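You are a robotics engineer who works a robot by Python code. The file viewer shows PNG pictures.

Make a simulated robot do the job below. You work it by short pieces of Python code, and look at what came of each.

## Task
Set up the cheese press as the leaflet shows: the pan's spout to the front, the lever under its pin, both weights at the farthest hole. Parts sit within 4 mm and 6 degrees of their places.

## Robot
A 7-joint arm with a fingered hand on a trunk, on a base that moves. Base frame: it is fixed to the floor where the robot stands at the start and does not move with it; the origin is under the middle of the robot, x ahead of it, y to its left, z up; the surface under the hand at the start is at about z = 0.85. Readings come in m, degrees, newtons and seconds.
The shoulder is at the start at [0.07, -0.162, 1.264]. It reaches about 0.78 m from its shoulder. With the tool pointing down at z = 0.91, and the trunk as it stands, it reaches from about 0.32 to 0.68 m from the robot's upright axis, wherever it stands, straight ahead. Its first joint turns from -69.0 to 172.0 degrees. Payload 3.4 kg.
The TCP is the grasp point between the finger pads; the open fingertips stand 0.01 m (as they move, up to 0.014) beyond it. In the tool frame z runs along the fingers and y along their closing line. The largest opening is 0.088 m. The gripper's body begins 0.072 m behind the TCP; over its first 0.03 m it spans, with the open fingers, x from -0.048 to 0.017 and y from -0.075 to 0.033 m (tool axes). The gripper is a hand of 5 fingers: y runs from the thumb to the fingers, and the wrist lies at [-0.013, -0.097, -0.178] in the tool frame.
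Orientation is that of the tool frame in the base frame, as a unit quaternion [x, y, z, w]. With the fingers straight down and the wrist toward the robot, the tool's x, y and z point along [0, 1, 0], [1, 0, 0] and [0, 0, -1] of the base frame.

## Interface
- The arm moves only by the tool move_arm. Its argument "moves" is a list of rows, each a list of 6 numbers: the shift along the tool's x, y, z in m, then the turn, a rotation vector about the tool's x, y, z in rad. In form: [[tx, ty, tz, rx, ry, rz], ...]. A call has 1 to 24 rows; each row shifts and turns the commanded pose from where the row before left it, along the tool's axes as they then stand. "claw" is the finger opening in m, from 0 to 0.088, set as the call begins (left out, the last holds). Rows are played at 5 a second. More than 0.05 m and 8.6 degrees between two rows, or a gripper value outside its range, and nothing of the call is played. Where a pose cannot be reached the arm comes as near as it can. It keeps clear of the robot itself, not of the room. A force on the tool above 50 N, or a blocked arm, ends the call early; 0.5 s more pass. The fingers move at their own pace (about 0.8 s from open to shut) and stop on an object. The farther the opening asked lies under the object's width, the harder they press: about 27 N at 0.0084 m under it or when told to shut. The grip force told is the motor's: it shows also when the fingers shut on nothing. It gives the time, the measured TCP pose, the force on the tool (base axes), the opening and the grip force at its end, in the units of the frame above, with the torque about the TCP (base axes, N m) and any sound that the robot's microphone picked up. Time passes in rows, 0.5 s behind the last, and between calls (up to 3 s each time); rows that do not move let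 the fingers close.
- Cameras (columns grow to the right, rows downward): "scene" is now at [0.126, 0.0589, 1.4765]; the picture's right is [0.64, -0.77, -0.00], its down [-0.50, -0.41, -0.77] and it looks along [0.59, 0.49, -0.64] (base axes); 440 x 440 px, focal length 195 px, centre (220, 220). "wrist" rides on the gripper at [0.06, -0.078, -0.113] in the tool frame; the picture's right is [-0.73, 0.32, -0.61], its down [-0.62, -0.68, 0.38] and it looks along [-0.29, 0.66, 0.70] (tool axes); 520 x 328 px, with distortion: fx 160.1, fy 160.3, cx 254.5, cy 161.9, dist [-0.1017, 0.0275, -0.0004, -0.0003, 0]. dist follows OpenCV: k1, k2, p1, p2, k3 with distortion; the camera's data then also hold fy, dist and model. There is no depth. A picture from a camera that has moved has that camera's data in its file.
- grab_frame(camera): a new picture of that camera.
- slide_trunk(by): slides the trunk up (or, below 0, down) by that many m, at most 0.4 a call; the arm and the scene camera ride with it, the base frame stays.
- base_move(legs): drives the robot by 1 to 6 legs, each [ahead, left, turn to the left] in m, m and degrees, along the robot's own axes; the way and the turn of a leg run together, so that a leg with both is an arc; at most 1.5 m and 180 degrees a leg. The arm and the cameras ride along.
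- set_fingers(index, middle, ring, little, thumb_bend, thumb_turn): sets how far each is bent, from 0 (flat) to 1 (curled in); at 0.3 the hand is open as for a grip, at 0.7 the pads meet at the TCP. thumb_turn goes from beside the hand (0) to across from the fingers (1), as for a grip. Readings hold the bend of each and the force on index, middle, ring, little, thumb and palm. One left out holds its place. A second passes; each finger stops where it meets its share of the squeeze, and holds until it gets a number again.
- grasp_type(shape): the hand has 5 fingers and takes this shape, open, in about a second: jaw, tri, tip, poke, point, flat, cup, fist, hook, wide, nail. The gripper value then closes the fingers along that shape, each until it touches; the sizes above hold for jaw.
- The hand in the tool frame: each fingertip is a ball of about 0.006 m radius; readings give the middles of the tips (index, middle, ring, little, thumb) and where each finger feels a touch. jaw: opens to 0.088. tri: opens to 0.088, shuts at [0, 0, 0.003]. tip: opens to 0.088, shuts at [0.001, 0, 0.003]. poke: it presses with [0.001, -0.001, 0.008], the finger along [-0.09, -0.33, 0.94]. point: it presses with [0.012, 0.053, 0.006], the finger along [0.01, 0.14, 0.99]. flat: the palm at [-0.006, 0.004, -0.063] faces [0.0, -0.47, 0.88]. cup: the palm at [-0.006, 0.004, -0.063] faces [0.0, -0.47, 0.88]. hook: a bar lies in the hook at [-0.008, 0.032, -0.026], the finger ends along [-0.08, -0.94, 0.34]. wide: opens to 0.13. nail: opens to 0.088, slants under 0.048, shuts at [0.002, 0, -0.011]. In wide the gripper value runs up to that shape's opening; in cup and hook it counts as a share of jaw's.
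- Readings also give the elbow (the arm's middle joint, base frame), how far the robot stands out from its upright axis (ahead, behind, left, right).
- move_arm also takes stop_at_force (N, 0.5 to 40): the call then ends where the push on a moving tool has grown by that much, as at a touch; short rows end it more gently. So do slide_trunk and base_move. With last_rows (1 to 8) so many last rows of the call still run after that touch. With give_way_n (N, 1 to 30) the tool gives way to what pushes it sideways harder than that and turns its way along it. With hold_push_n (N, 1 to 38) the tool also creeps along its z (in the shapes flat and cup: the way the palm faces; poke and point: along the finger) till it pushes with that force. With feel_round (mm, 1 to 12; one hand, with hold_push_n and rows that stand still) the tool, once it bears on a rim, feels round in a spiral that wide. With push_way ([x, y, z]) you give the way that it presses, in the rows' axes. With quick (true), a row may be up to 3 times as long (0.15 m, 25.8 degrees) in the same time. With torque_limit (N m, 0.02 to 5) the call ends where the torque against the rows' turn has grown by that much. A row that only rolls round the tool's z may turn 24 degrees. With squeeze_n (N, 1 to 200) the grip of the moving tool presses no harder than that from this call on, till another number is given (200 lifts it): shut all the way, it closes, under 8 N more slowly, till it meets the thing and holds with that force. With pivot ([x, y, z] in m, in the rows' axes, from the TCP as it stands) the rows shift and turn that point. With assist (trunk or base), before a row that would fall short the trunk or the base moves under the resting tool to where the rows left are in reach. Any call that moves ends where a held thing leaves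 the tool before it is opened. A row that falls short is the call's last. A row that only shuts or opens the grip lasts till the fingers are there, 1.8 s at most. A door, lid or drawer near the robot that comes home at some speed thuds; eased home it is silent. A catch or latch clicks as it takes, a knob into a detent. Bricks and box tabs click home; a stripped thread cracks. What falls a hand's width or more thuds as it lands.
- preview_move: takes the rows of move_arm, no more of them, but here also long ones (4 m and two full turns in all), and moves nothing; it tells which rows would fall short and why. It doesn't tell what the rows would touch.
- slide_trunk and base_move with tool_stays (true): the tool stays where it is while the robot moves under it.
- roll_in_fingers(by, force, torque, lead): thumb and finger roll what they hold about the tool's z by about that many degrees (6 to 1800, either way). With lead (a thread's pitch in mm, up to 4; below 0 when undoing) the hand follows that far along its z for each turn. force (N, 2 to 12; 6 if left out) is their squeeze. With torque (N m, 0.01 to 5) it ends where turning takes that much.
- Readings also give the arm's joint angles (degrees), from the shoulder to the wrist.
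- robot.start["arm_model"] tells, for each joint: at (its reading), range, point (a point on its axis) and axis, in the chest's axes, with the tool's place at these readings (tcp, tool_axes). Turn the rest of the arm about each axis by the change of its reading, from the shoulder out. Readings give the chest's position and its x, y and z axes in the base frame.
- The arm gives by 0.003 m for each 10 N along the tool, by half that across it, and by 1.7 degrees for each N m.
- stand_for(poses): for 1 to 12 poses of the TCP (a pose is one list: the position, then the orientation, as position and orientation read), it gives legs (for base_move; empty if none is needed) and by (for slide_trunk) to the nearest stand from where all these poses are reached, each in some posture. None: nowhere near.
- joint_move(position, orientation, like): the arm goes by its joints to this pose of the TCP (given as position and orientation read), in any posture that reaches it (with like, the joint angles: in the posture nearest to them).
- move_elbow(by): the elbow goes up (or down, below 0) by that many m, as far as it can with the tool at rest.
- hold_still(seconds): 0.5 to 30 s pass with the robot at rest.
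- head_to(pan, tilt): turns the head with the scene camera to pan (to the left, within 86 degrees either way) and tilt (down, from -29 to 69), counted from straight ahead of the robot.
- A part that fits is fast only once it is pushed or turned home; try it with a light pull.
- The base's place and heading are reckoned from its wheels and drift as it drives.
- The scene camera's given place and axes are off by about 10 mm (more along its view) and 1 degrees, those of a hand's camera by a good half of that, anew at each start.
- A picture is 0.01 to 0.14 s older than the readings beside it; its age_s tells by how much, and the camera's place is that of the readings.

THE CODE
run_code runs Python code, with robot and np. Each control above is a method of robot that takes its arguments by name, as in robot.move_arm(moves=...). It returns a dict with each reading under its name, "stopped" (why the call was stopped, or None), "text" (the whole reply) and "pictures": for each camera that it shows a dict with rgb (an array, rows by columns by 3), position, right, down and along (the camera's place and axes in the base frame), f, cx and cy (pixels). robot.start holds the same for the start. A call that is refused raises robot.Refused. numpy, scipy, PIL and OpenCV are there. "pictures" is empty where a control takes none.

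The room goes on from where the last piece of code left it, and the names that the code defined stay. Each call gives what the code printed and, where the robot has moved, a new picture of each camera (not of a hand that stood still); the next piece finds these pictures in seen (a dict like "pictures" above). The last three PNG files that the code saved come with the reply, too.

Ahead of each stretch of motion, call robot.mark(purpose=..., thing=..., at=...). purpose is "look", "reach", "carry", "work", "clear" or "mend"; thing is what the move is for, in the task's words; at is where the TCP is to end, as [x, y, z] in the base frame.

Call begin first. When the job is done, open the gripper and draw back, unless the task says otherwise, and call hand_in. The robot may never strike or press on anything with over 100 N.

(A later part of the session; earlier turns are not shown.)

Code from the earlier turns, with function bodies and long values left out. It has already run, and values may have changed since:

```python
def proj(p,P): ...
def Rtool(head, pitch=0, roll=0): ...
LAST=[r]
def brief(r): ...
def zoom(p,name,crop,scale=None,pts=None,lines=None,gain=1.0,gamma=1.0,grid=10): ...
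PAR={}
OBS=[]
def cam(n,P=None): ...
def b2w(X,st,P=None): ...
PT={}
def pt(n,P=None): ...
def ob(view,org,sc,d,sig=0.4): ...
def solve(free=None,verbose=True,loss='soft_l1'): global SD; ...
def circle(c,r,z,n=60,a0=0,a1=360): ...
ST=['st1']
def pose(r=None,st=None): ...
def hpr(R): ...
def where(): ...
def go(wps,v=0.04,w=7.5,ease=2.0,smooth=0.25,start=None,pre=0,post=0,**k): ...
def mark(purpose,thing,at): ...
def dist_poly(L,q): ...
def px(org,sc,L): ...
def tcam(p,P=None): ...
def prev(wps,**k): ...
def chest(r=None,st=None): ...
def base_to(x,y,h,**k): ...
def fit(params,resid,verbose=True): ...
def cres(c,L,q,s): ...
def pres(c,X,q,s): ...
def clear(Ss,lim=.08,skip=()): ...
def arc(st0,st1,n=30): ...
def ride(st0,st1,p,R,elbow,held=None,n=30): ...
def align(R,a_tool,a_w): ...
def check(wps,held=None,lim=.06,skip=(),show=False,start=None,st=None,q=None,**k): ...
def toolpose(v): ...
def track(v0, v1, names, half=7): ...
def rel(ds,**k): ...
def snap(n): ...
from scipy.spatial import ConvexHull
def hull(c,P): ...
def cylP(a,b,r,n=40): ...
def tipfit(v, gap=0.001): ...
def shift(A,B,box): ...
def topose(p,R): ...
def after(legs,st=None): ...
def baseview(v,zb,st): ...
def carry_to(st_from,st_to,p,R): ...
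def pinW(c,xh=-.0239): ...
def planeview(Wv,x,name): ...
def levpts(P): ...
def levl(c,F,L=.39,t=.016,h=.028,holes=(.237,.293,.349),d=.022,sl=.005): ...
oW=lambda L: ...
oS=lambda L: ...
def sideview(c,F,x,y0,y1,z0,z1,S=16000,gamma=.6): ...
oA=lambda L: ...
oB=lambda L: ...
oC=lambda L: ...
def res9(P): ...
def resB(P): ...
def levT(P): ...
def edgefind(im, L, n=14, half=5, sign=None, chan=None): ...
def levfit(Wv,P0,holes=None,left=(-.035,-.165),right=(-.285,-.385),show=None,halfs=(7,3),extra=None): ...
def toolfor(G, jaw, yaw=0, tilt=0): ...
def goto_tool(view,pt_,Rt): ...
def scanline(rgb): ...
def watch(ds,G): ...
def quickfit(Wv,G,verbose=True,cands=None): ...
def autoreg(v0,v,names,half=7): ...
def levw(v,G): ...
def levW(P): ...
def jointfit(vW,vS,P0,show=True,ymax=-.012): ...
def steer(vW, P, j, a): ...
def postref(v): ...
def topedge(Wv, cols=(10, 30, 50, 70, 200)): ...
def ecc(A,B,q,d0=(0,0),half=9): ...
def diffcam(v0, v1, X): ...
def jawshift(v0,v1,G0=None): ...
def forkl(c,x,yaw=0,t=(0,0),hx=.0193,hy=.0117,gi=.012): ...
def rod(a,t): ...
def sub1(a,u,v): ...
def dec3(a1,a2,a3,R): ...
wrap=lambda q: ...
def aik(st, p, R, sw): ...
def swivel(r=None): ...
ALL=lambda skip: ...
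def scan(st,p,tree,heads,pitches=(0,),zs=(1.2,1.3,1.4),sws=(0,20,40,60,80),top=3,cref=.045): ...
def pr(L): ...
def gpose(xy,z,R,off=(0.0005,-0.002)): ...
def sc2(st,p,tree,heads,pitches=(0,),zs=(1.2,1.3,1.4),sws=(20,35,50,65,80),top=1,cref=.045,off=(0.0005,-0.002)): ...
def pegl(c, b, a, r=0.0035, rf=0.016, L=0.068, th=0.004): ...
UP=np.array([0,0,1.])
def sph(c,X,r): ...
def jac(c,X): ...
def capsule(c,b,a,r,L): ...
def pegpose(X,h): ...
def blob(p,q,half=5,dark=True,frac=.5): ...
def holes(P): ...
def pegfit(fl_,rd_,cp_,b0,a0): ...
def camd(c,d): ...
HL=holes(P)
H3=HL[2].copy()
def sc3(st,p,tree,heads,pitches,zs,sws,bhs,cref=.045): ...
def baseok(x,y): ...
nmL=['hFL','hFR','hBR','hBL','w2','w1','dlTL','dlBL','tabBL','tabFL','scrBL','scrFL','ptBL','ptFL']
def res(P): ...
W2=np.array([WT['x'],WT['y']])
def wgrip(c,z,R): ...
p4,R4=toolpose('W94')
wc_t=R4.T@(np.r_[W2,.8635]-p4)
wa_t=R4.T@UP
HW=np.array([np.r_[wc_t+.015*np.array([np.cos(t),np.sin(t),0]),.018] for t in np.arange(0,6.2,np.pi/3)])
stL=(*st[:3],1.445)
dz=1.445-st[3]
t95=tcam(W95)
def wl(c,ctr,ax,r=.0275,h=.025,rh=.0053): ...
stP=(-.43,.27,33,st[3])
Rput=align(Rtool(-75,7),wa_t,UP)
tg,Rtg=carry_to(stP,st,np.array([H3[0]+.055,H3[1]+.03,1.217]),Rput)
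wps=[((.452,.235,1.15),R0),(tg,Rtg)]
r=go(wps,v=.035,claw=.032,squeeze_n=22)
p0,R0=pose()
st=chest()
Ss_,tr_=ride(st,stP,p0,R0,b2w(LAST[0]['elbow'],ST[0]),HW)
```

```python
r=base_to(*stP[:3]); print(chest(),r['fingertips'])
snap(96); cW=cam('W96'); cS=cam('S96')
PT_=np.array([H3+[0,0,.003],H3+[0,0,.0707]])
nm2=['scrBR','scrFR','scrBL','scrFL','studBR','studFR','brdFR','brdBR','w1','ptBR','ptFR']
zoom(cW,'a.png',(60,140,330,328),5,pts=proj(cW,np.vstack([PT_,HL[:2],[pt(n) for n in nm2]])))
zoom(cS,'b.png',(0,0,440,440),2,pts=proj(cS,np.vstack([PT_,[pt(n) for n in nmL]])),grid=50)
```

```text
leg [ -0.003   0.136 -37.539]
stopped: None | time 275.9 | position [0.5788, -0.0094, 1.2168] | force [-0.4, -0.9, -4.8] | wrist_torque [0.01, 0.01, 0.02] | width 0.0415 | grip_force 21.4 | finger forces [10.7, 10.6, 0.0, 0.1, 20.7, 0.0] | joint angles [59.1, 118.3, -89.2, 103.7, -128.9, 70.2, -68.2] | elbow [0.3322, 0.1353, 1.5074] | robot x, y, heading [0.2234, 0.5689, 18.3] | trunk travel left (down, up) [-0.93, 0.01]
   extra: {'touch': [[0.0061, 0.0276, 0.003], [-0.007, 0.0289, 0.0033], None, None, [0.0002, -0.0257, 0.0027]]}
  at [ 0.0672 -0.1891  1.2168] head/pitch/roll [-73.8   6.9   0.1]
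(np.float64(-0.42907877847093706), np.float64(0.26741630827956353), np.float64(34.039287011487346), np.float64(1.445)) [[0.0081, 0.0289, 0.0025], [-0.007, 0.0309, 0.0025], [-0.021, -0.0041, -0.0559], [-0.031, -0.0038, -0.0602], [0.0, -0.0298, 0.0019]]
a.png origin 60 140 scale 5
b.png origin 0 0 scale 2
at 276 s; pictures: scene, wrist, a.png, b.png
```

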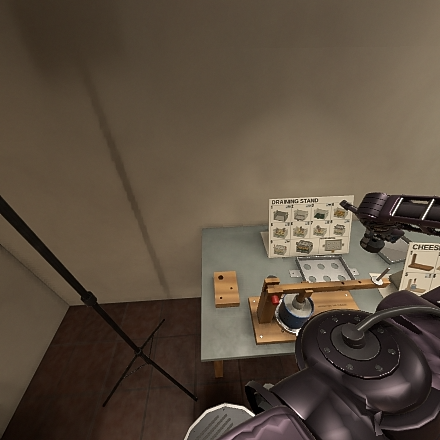

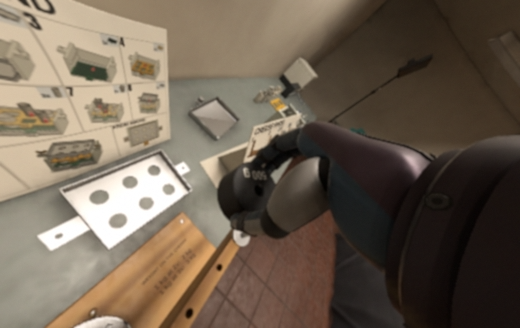

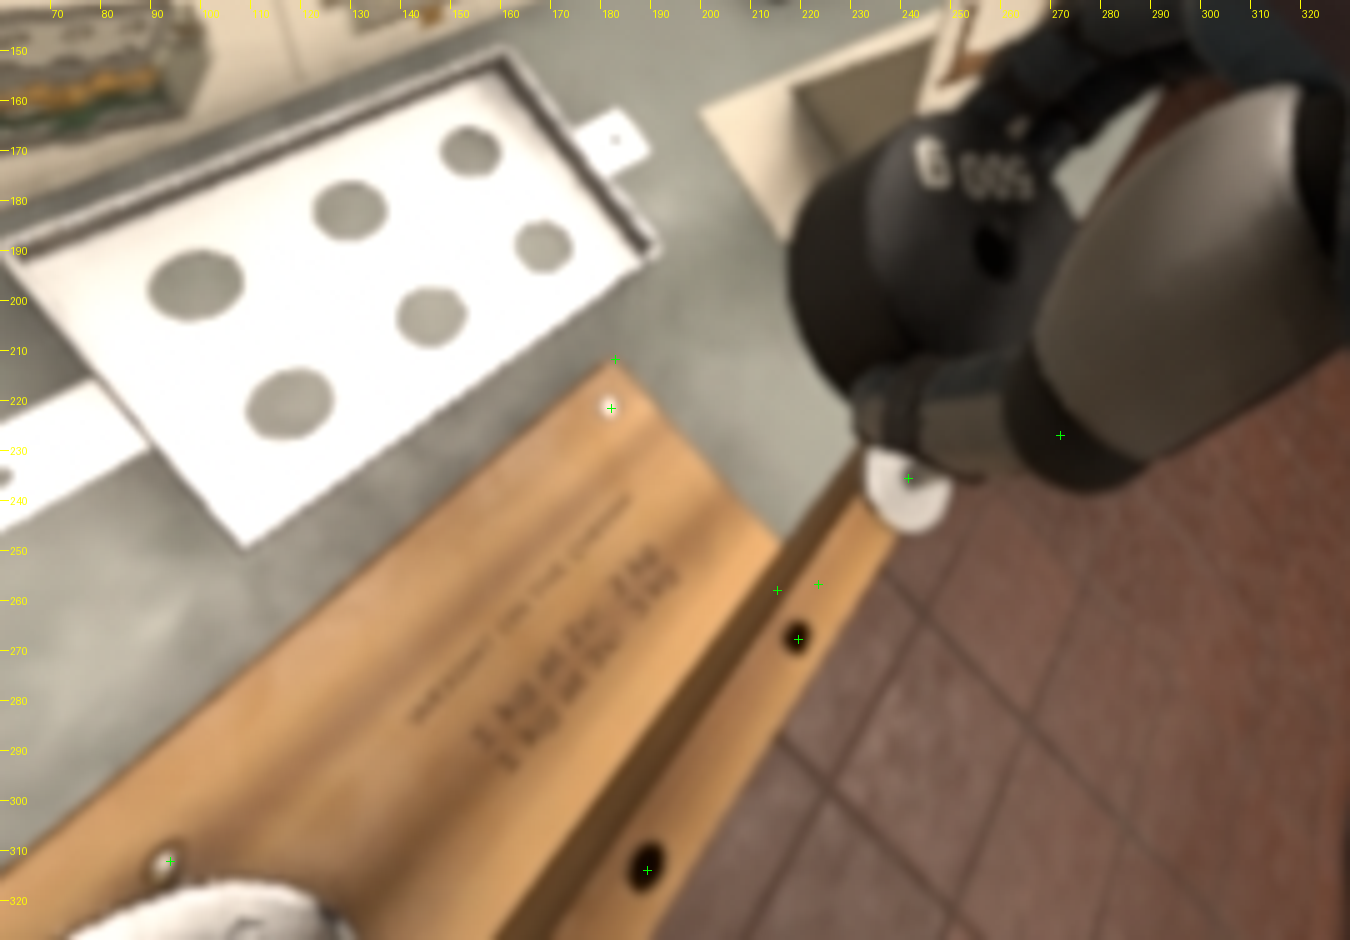

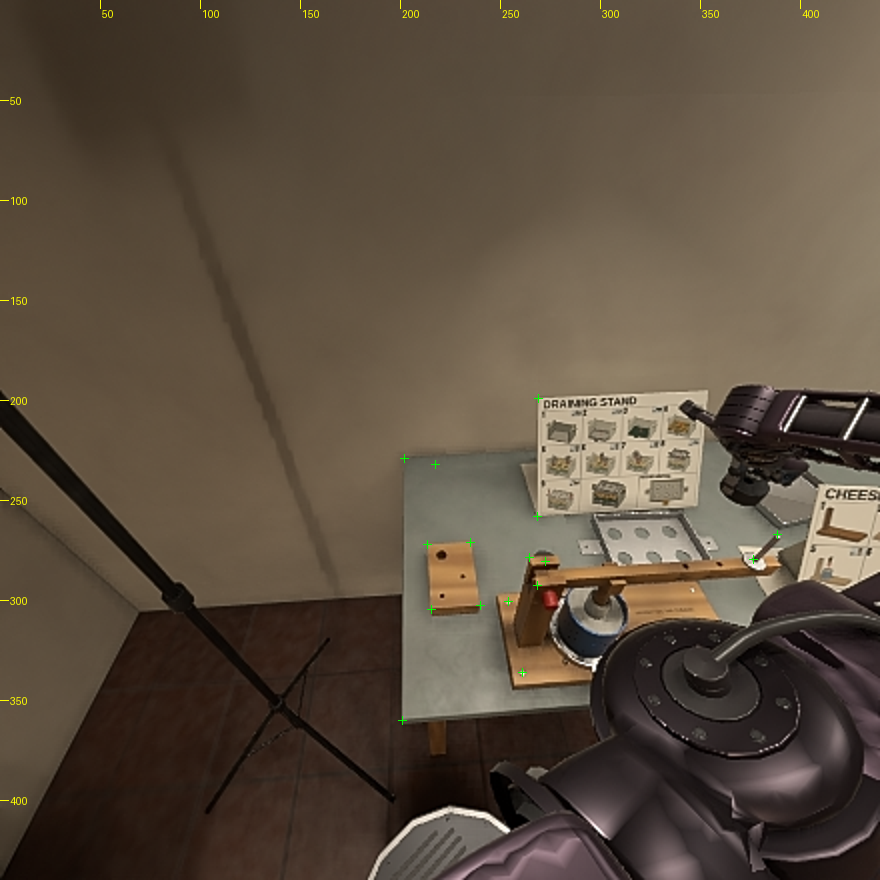

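```python
t96=tcam(W96)
zoom(t96,'a.png',(210,152,290,228),14,gamma=.5)
zoom(cS,'b.png',(350,228,405,295),16,pts=proj(cS,PT_))
s1=blob(W96,(181.8,221.2),4,False)[0]; ha=blob(W96,(189.3,313.3),7)[0]; hb=blob(W96,(219.3,267.4),5)[0]; print(s1,ha,hb)
PT['lh1']=lambda P,v=HL[0].copy():v
```

```text
a.png origin 210 152 scale 14
b.png origin 350 228 scale 16
[181.9615 221.4697] [189.1663 313.2976] [219.2797 267.4586]
at 276 s; pictures: a.png, b.png
```

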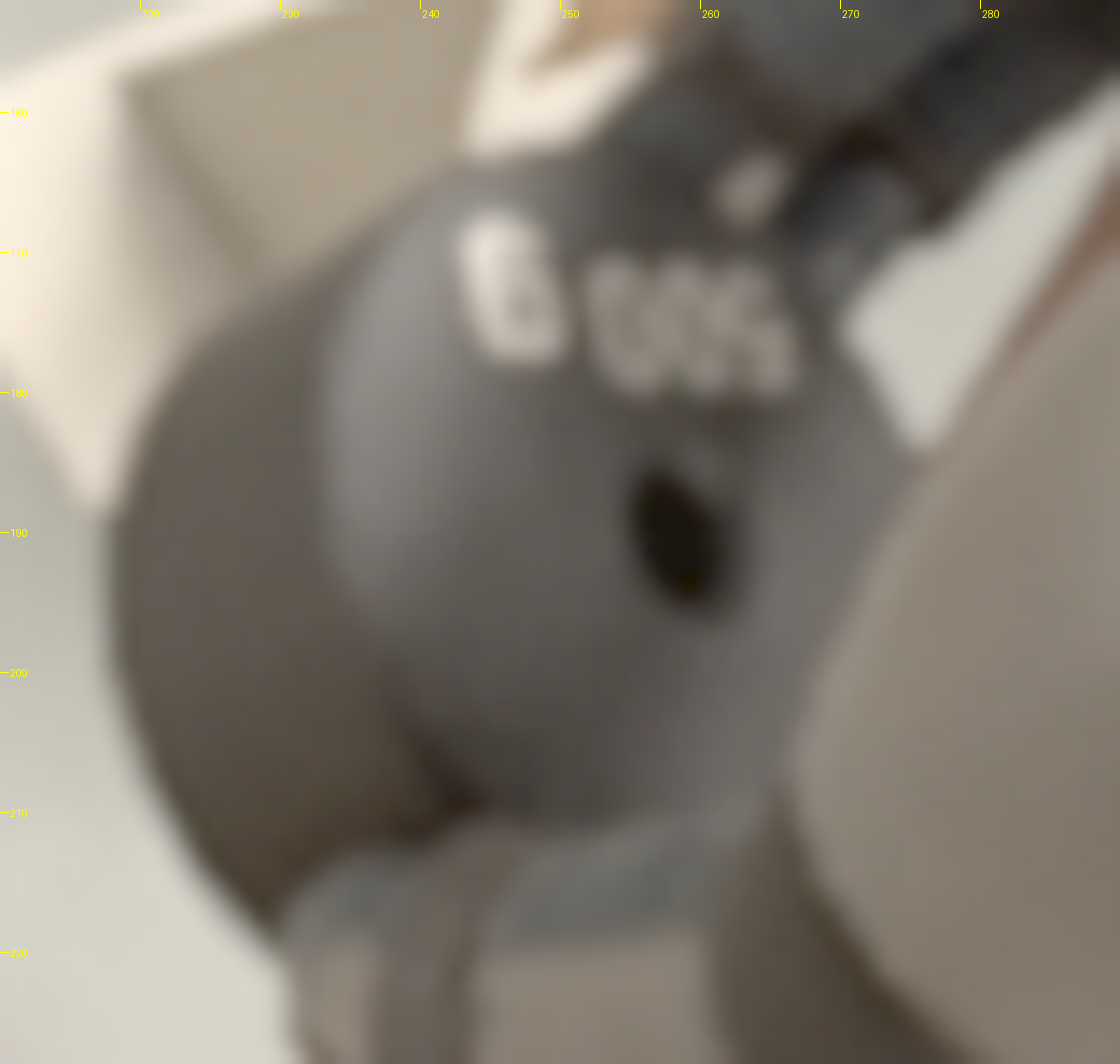

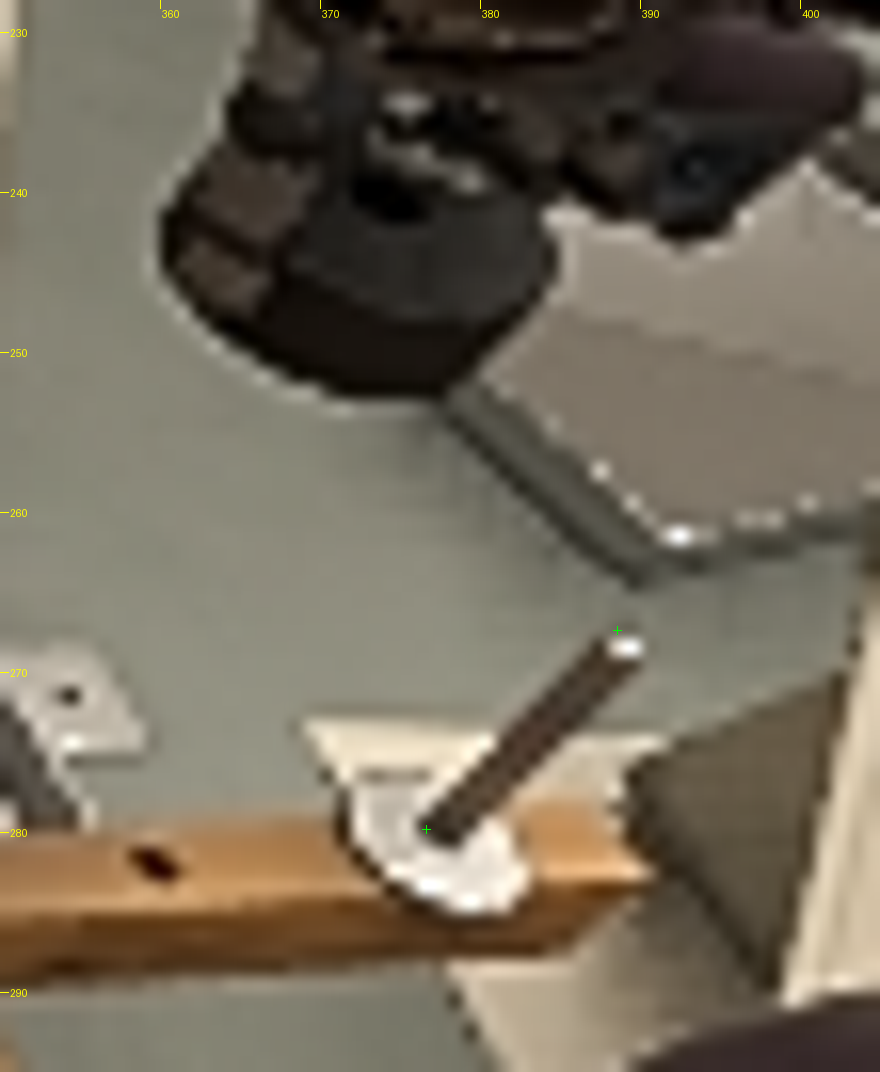

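```python
o=(210,152)
sil=px(o,14,[(455,157),(520,152),(570,143+12),(400,197),(310,262),(220,320),(150,395),(108,520),(108,630),(140,760),(195,860),(260,935),(848,345),(900,432)])
rim=px(o,14,[(375,240),(328,350),(320,470),(330,570),(385,690),(470,795)])
hol=px(o,14,[(628,500),(640,560),(680,603),(715,615),(748,570)])
def wfit(c,sil,rim,hol,c0,a0,extra=None,sa=.04):
    def res(P):
        a=np.r_[P['a'],-1]; a/=np.linalg.norm(a); L=wl(c,P['c'],a,.0275,P['h']); q=np.vstack(L[:2]); h=ConvexHull(q); S_=q[np.r_[h.vertices,h.vertices[0]]]
        return [dist_poly(S_,sil)/.4,dist_poly(L[0],rim)/.6,dist_poly(L[2],hol)/.5]+(extra(P['c'],a) if extra else [])
    P=fit({'c':(c0,[.001,.001,.0015]),'a':(-a0[:2]/a0[2],sa),'h':(.0248,.0005)},res); a=np.r_[P['a'],-1]; return P['c'],a/np.linalg.norm(a)
wc_t,wa_t=wfit(t96,sil,rim,hol,np.array([-.0003,.0005,.0068]),wa_t); print(wc_t,wa_t)
PT['lh2']=lambda P,v=HL[1].copy():v
ob('W96',(0,0),1,{'scrBR':(*s1,.25),'lh1':(*ha,.4),'lh2':(*hb,.3)})
ob('S96',(350,228),16,{'lh2':(153,863,.4)})
out=track('S85','S96',['scrFL','scrBL']); print(out)
solve(free=[ST[0],'v_S96','v_W96'],verbose=False)
for v_ in ['S96','W96']:
    print(v_,[(o[1],np.round(proj(cam(v_),pt(o[1]))[0]-[o[2],o[3]],1).tolist()) for o in OBS if o[0]==v_],PAR['v_'+v_].round(4))
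cW=cam('W96'); cS=cam('S96'); p6,R6=toolpose('W96')
zoom(cW,'a.png',(222,218,262,255),24,lines=[proj(cW,circle(H3,.0165,H3[2]+.0035))],pts=proj(cW,H3+[0,0,.0035]))
zoom(t96,'b.png',(210,152,290,228),14,gamma=.5,lines=wl(t96,wc_t,wa_t))
zoom(cS,'c.png',(350,228,405,295),16,pts=proj(cS,PT_),lines=wl(cS,p6+R6@wc_t,R6@wa_t)+[proj(cS,circle(H3,.0165,H3[2]+.0035))])
```

```text
c [-0.0017 -0.0003  0.0078] +- [0.0003 0.0006 0.0008]
  a [-0.0276  0.1294] +- [0.0122 0.0136]
  h 0.0241 +- 0.0004
  res [[-0.8, 1.3, 1.8, -0.1, -0.1, -1.0, -0.9, -0.4, 0.0, 0.1, 0.7, 1.2, 0.6, 0.4], [-0.4, 0.3, 0.9, 1.9, 0.9, -1.0], [-1.7, -0.9, -0.1, 1.6, 1.6]]
[-0.0017 -0.0003  0.0078] [-0.0274  0.1283 -0.9914]
{'scrBL': (np.float64(254.32979016814573), np.float64(301.6103716805537), 0.3)}
S96 [('lh2', [0.0, -0.2]), ('scrBL', [-0.1, -0.1])] [-0.     -0.0002  0.0001  0.0013 -0.0004 -0.0004]
W96 [('scrBR', [-0.0, -0.0]), ('lh1', [0.1, 0.2]), ('lh2', [0.1, -0.1])] [ 0.0003  0.0001 -0.0001 -0.      0.0002 -0.0003]
a.png origin 222 218 scale 24
b.png origin 210 152 scale 14
c.png origin 350 228 scale 16
at 276 s; pictures: a.png, b.png, c.png
```

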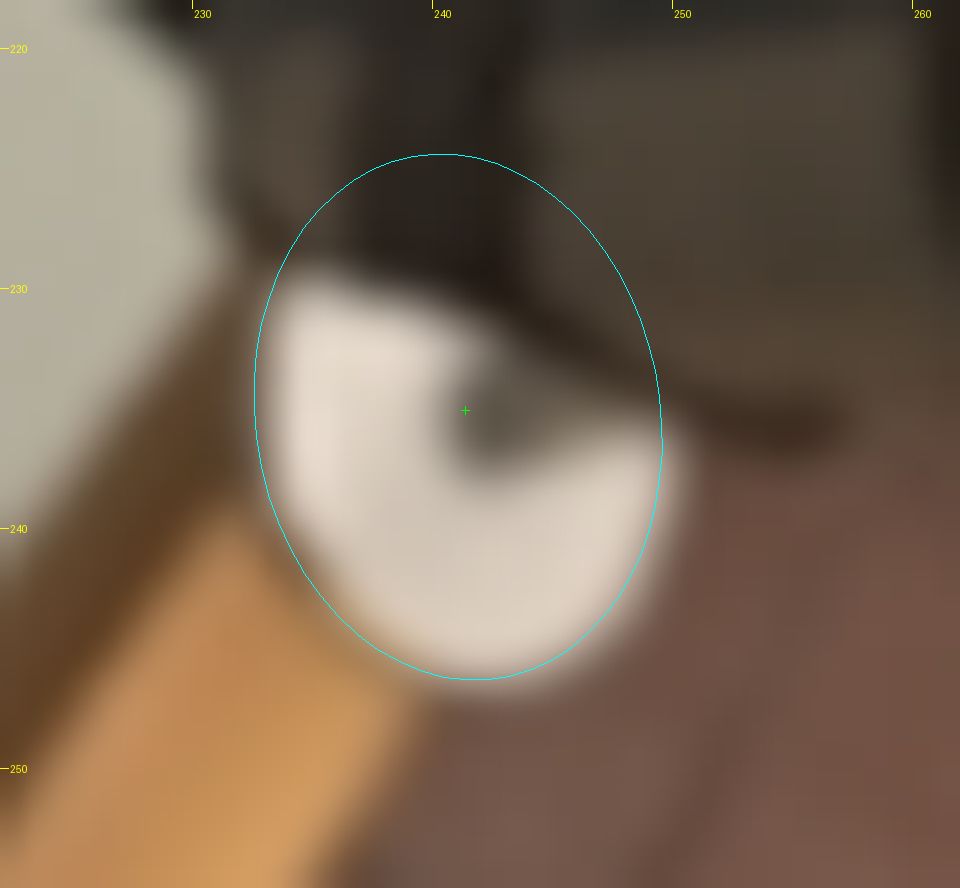

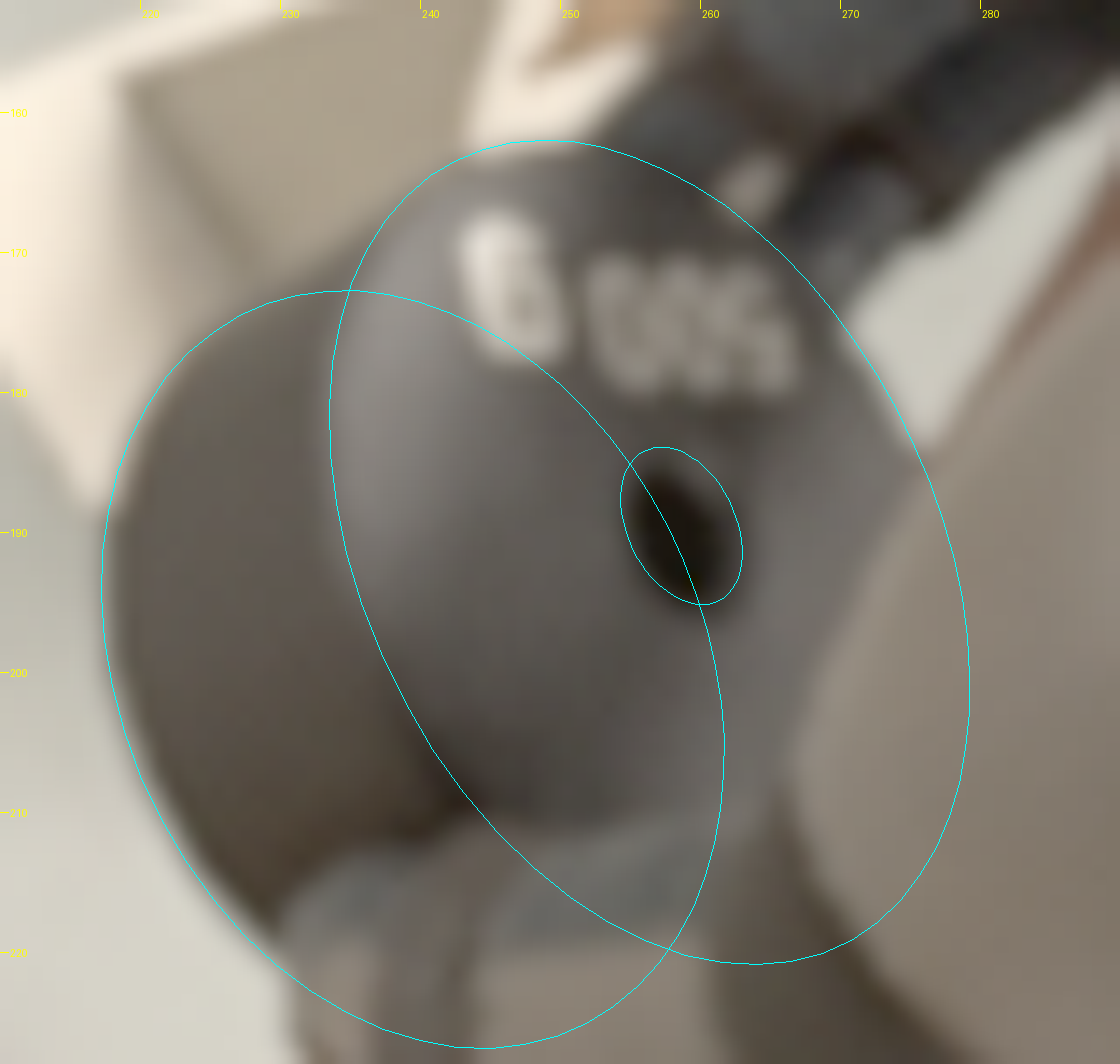

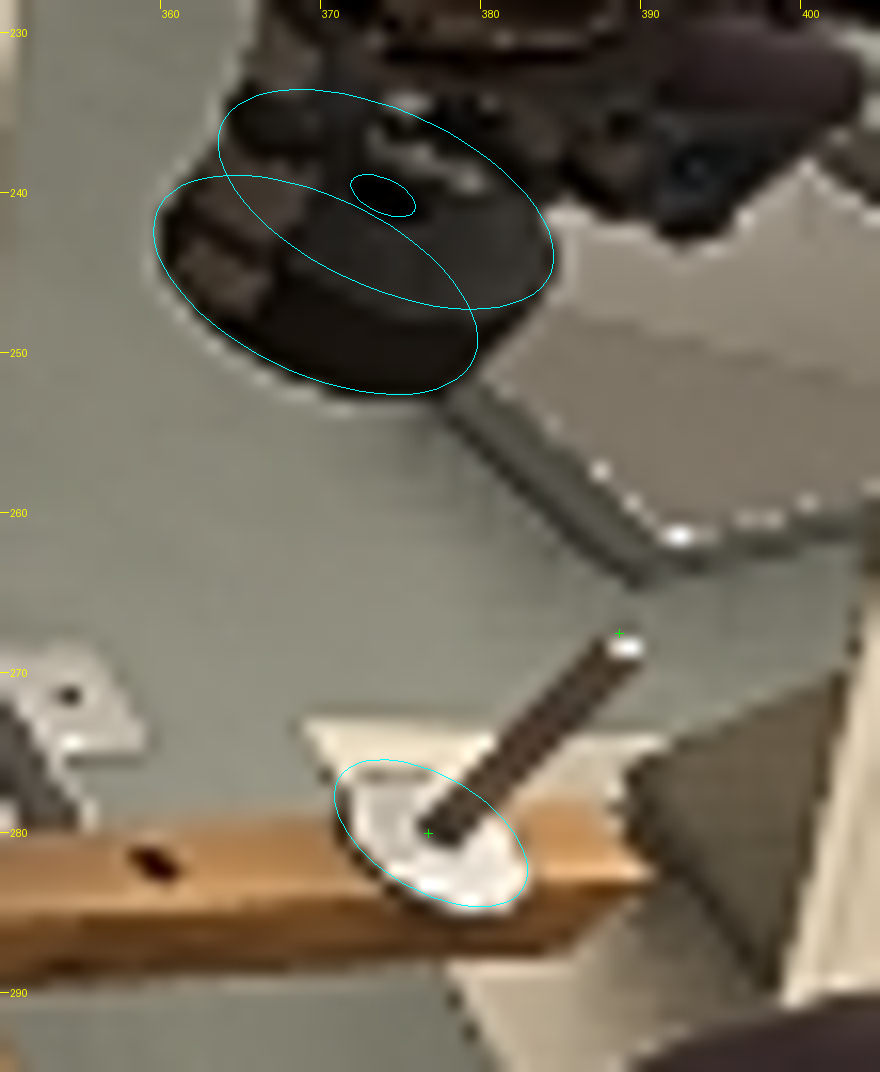

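```python
s1=blob(W88,(178.5,200.6),4,False)[0]; s2=blob(W88,(198.2,249.4),4,False)[0]
ob('W88',(0,0),1,{'scrBR':(*s1,.2),'scrFR':(*s2,.2)}); ob('W88',(150,160),8,{'lh2':(181,524,.3)})
solve(free=['v_W88'],verbose=False); c88=cam('W88')
print([(o[1],np.round(proj(c88,pt(o[1]))[0]-[o[2],o[3]],1).tolist()) for o in OBS if o[0]=='W88'])
zoom(c88,'a.png',(195,183,245,223),22,lines=[proj(c88,circle(H3,.0165,H3[2]+.0035))],pts=proj(c88,PT_))
```

```text
[('scrBR', [-0.2, -0.2]), ('scrFR', [0.3, 0.2]), ('lh2', [-0.1, -0.1])]
a.png origin 195 183 scale 22
at 276 s; pictures: a.png
```

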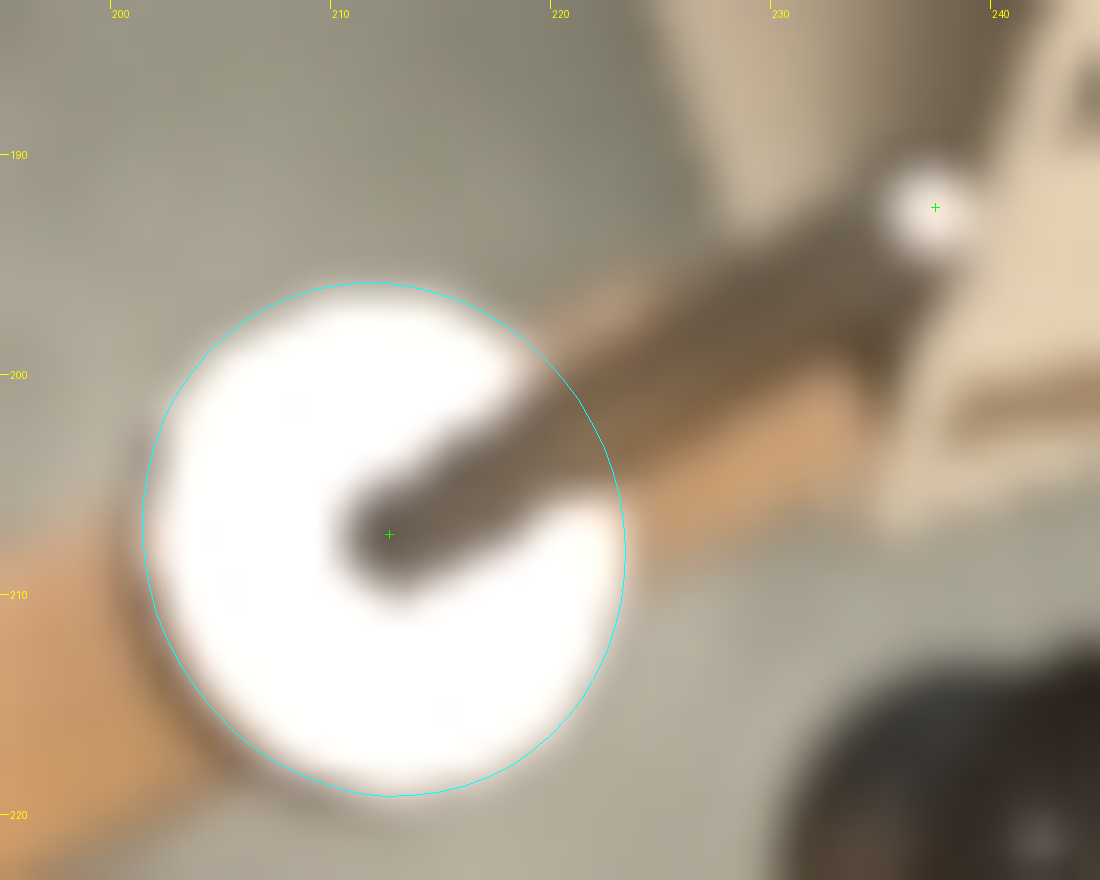

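```python
f88=px((195,183),22,[(145,535),(175,410),(250,325),(370,282),(460,302),(520,345),(632,545),(605,660),(530,755),(400,800),(290,775),(190,685)])
f96=px((222,218),24,[(272,300),(268,400),(280,500),(330,590),(410,662),(505,695),(600,660),(660,560),(683,470)])
def res(P):
    b=np.array([P['x'],P['y'],P['z']]); a=np.r_[P['a'],1]; a/=np.linalg.norm(a); t=b+a*P['L']
    return [cres(c88,circle(b,.0165,b[2]),f88,.3),cres(cW,circle(b,.0165,b[2]),f96,.3),pres(c88,t,px((195,183),22,[(933,210)]),.3),pres(cS,t,px((350,228),16,[(625,647)]),.4),pres(cS,b,px((350,228),16,[(437,835)]),.5)]
P=fit({'x':(H3[0],.002),'y':(H3[1],.002),'z':(H3[2]+.0035,.001),'a':([0,-.005],.01),'L':(.0662,.001)},res)
PB=np.array([P['x'],P['y'],P['z']]); PA=np.r_[P['a'],1]; PA/=np.linalg.norm(PA); PTOP=PB+PA*P['L']; print(PB,PA,PTOP)
wa_t=(wa_t+np.array([-.0032,.1202,-.9927]))/2; wa_t/=np.linalg.norm(wa_t)
def wpose(X,h,pit=7):
    # X: where the centre of the weight's underside is to be
    R=align(Rtool(h,pit),wa_t,PA); return np.array(X)-R@(wc_t-wa_t*.0122),R
a=goto_tool('W96',*wpose(PTOP+[.006,.003,.026],-74)); b=goto_tool('W96',*wpose(PTOP+PA*.008,-74)); c=goto_tool('W96',*wpose(PB,-74))
print(hpr(b[1]),b[0],c[0]); check([a,b,c],lim=.05,show=True); r=prev([a,b,c])
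print('rod top in tool at the seat',c[1].T@(PTOP-c[0]))
```

```text
x 0.002 +- 0.0002
  y -0.224 +- 0.0003
  z 1.1017 +- 0.0005
  a [ 0.0025 -0.0063] +- [0.005 0.008]
  L 0.0658 +- 0.0007
  res [[0.0, -0.1, -0.2, 0.6, 0.0, -1.1, 0.2, -0.9, -1.0, -0.4, 0.1, 0.3], [1.5, -0.1, 0.1, -0.8, -1.0, 0.8, 1.6, 0.5, 1.1], [0.4, 0.5], [-0.8, -1.9], [-0.5, -0.6]]
[ 0.002  -0.224   1.1017] [ 0.0025 -0.0063  1.    ] [ 0.0022 -0.2244  1.1675]
[-74.    6.8  -0.9] [ 0.0035 -0.2208  1.1952] [ 0.0033 -0.2204  1.1214]
[  56.  119.  -89.  104. -128.   67.  -67.] 0.0 [-0.21 -0.12  1.52]
[  54.  123.  -92.  106. -129.   63.  -65.] 0.0 [-0.22 -0.12  1.53]
[  53.  124.  -98.  107. -133.   59.  -61.] 0.0 [-0.23 -0.12  1.53]
[  54.  120. -104.  105. -137.   56.  -55.] 0.0 [-0.22 -0.12  1.52]
[  54.  116. -109.  102. -141.   54.  -49.] 0.0 [-0.2  -0.12  1.5 ]
[  54.  114. -111.  101. -142.   53.  -47.] 0.0 [-0.19 -0.12  1.5 ]
clear {'peg2': (-0.001, 'step', 5, 'sphere', 4), 'lever': (0.036, 'step', 5, 'sphere', 2)} end q [  54.  114. -111.  101. -142.   53.  -47.] elbow [-0.19 -0.12  1.5 ]
6 rows: every row is in reach
rod top in tool at the seat [-0.0029  0.009  -0.0453]
at 276 s; pictures: scene, wrist
```

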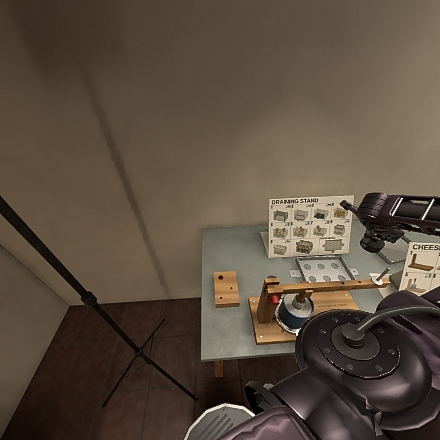

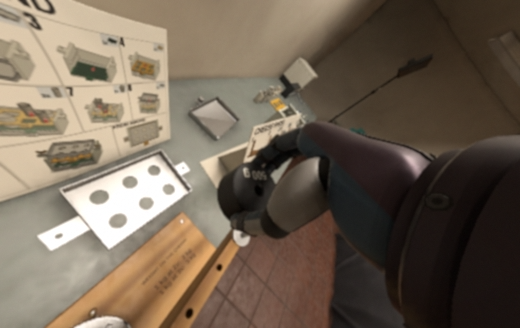

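```python
r=go([a,(*b,.012)],v=.022,post=2); print(r['fingertips'])
snap(97); cW=cam('W97'); cS=cam('S97'); p7,R7=toolpose('W97')
zoom(cW,'a.png',(100,150,300,320),6,pts=proj(cW,np.vstack([PB,HL[:2],[pt(n) for n in nm2]])),lines=wl(t96,wc_t,wa_t)+[proj(cW,circle(PB,.0165,PB[2]))],gamma=.7)
zoom(cS,'c.png',(360,238,415,295),18,pts=proj(cS,np.array([PB,PTOP,HL[1]])),lines=wl(cS,p7+R7@wc_t,R7@wa_t)+[proj(cS,circle(PB,.0165,PB[2]))])
```

```text
stopped: None | time 277.7 | position [0.5075, -0.0227, 1.1962] | force [0.4, -0.2, -5.3] | wrist_torque [0.02, -0.06, 0.01] | width 0.0415 | grip_force 22.4 | finger forces [10.6, 10.4, 0.0, 0.0, 20.8, 0.0] | joint angles [60.1, 126.1, -100.2, 108.3, -134.3, 61.8, -64.7] | elbow [0.293, 0.1405, 1.5197] | robot x, y, heading [0.2234, 0.5688, 18.3] | trunk travel left (down, up) [-0.93, 0.01]
   extra: {'mean force': [-0.34, -0.3, -4.79], 'touch': [[0.0063, 0.027, 0.0025], [-0.0071, 0.028, 0.0028], None, None, [0.0003, -0.0262, 0.0029]], "joints allow a turn about the tool's z of": [110.0, -150.0]}
  at [ 0.0014 -0.221   1.1962] head/pitch/roll [-73.9   6.8  -1.1]
[[0.0081, 0.0289, 0.0025], [-0.007, 0.0309, 0.0025], [-0.021, -0.0041, -0.0559], [-0.031, -0.0038, -0.0602], [0.0005, -0.0292, 0.0017]]
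a.png origin 100 150 scale 6
c.png origin 360 238 scale 18
at 278 s; pictures: scene, wrist, a.png, c.png
```

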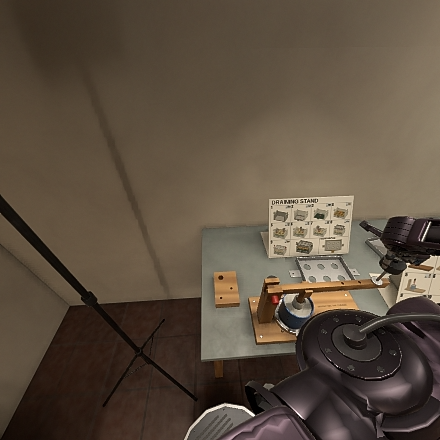

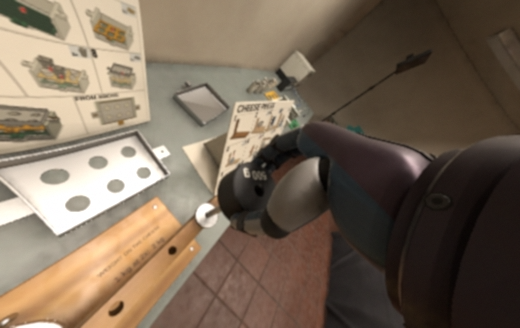

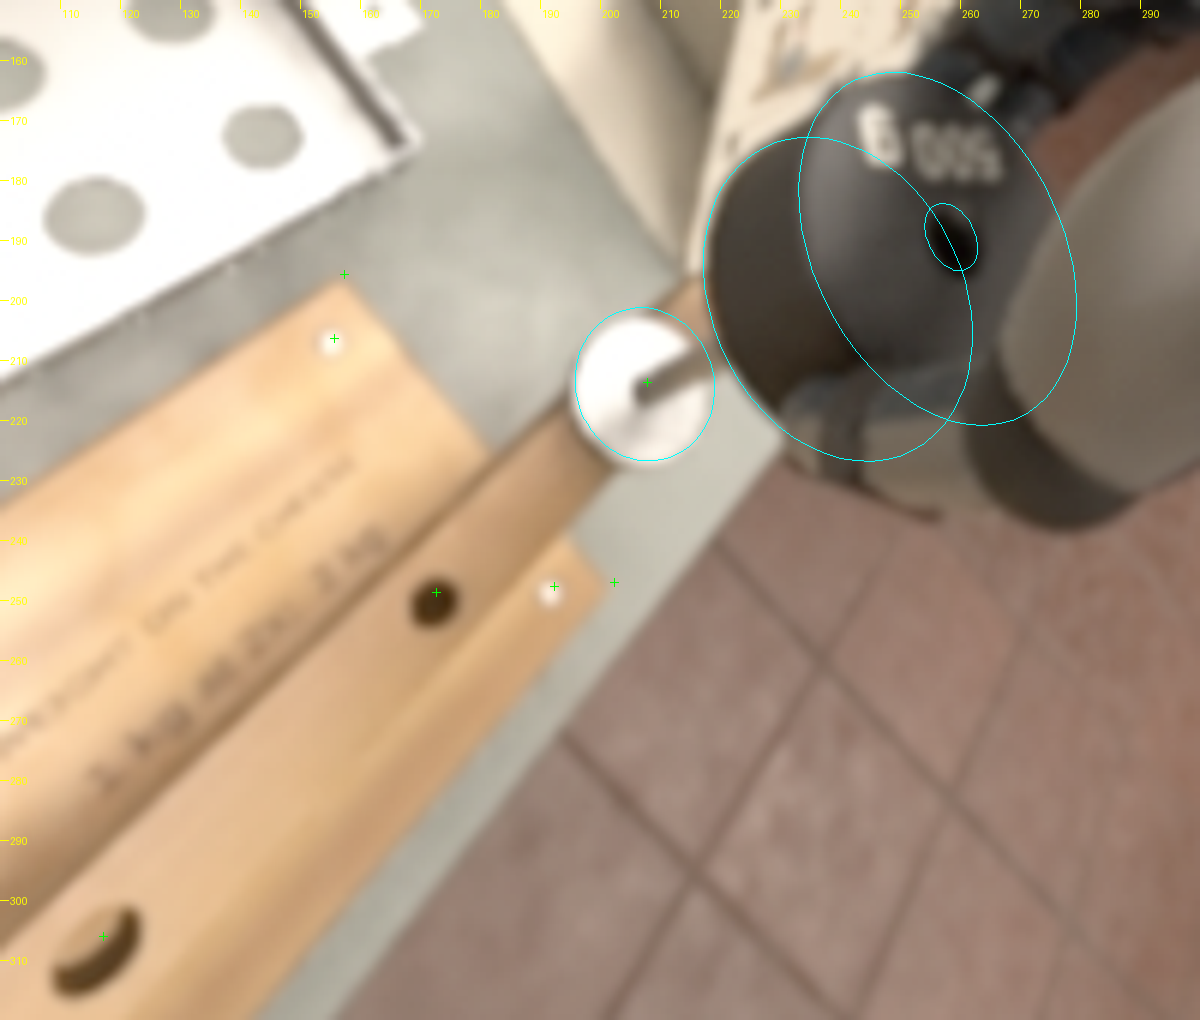

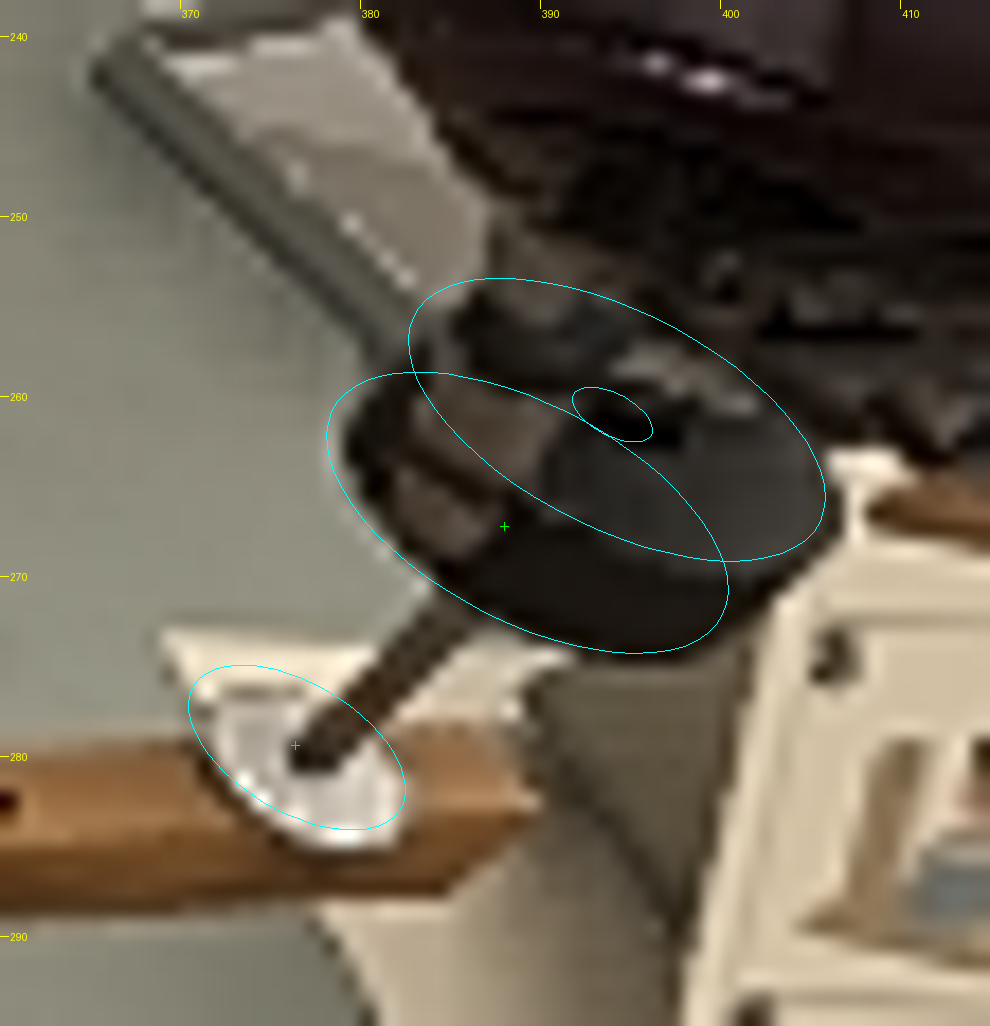

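```python
s1=blob(W97,(155.1,207.0),4,False)[0]; s2=blob(W97,(191.7,248.7),4,False)[0]; hb=blob(W97,(172.3,250.3),6)[0]
zoom(cW,'a.png',(190,196,228,232),26)
ob('W97',(0,0),1,{'scrBR':(*s1,.25),'scrFR':(*s2,.25),'lh2':(*hb,.2)}); ob('W97',(100,150),6,{'lh1':(97,949,.6)})
solve(free=['v_W97'],verbose=False); cW=cam('W97'); p7,R7=toolpose('W97')
print([(o[1],np.round(proj(cW,pt(o[1]))[0]-[o[2],o[3]],1).tolist()) for o in OBS if o[0]=='W97'],PAR['v_W97'].round(4))
zoom(cW,'a.png',(190,196,228,232),26,lines=[proj(cW,circle(PB,.0165,PB[2])),hull(cW,cylP(PB,PTOP,.004))])
print('underside - top',p7+R7@(wc_t-wa_t*.0122)-PTOP,'axis',R7@wa_t)
ob('S97',(360,238),18,{'lh2':(-8,802,.5)}); PAR['v_S97']=PAR['v_S96'].copy()
```

```text
a.png origin 190 196 scale 26
[('scrBR', [-0.1, -0.0]), ('scrFR', [0.5, 0.0]), ('lh2', [-0.1, -0.2]), ('lh1', [0.2, 0.6])] [ 0.     -0.0014  0.0002  0.0017  0.0011 -0.0002]
a.png origin 190 196 scale 26
underside - top [-0.0003  0.0013  0.0086] axis [ 0.0008 -0.0016  1.    ]
at 278 s; pictures: a.png
```

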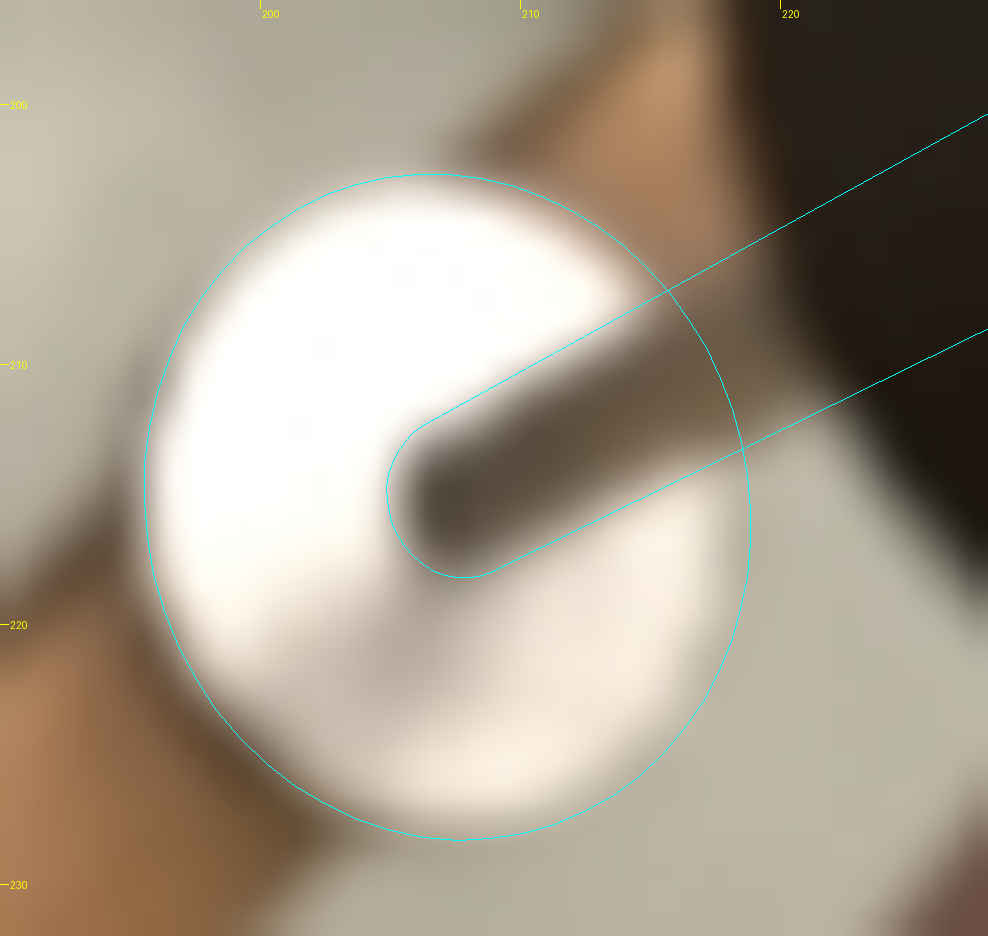

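```python
pS,_=pose()
ds=[(.0002,-.0006,-.002),(.0001,-.0006,-.003),(0,0,-.003),(0,0,-.003),(0,0,-.004)]+[(-.00001,.00003,-.005)]*10+[(0,0,-.004),(0,0,-.003),(0,0,-.002),(0,0,-.002),(0,0,-.002)]
r=rel(ds,stop_at_force=3.5); print(pose()[0]-pS,r['fingertips'])
snap(98); cW=cam('W98'); cS=cam('S98'); p8,R8=toolpose('W98')
zoom(cW,'a.png',(150,140,310,290),7,pts=proj(cW,np.vstack([PTOP,HL[:2],[pt(n) for n in nm2]])),lines=wl(t96,wc_t,wa_t),gamma=.6)
zoom(cS,'c.png',(352,245,412,300),18,pts=proj(cS,np.array([PB,PTOP,HL[1]])))
```

```text
stopped: stopped in row 20: the force on the tool changed by as much as was asked; the commanded pose now lies on the row's line, as far along as the tool got | time 282.1 | position [0.5081, -0.0241, 1.1233] | force [0.1, 0.5, -2.6] | wrist_torque [0.0, 0.01, -0.01] | width 0.0411 | grip_force 22.3 | finger forces [10.3, 10.8, 0.0, 0.0, 20.2, 0.1] | joint angles [62.7, 117.4, -113.5, 102.1, -141.8, 56.4, -53.4] | elbow [0.3228, 0.1297, 1.4865] | robot x, y, heading [0.2234, 0.5688, 18.3] | trunk travel left (down, up) [-0.927, 0.013]
   extra: {'touch': [[0.0055, 0.0268, 0.0026], [-0.0073, 0.0272, 0.0024], None, None, [0.0004, -0.0259, 0.0024]], "joints allow a turn about the tool's z of": [90.0, -150.0], 'stopped in row 20': "the force on the tool changed by as much as was asked; the commanded pose now lies on the row's line, as far along as the tool got"}
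  at [ 0.0023 -0.2222  1.1233] head/pitch/roll [-73.9   6.8  -1.1]
[ 0.001  -0.0012 -0.0729] [[0.0078, 0.0294, 0.0041], [-0.007, 0.0309, 0.0025], [-0.021, -0.0041, -0.0559], [-0.031, -0.0038, -0.0602], [0.0005, -0.0292, 0.0017]]
a.png origin 150 140 scale 7
c.png origin 352 245 scale 18
at 282 s; pictures: scene, wrist, a.png, c.png
```

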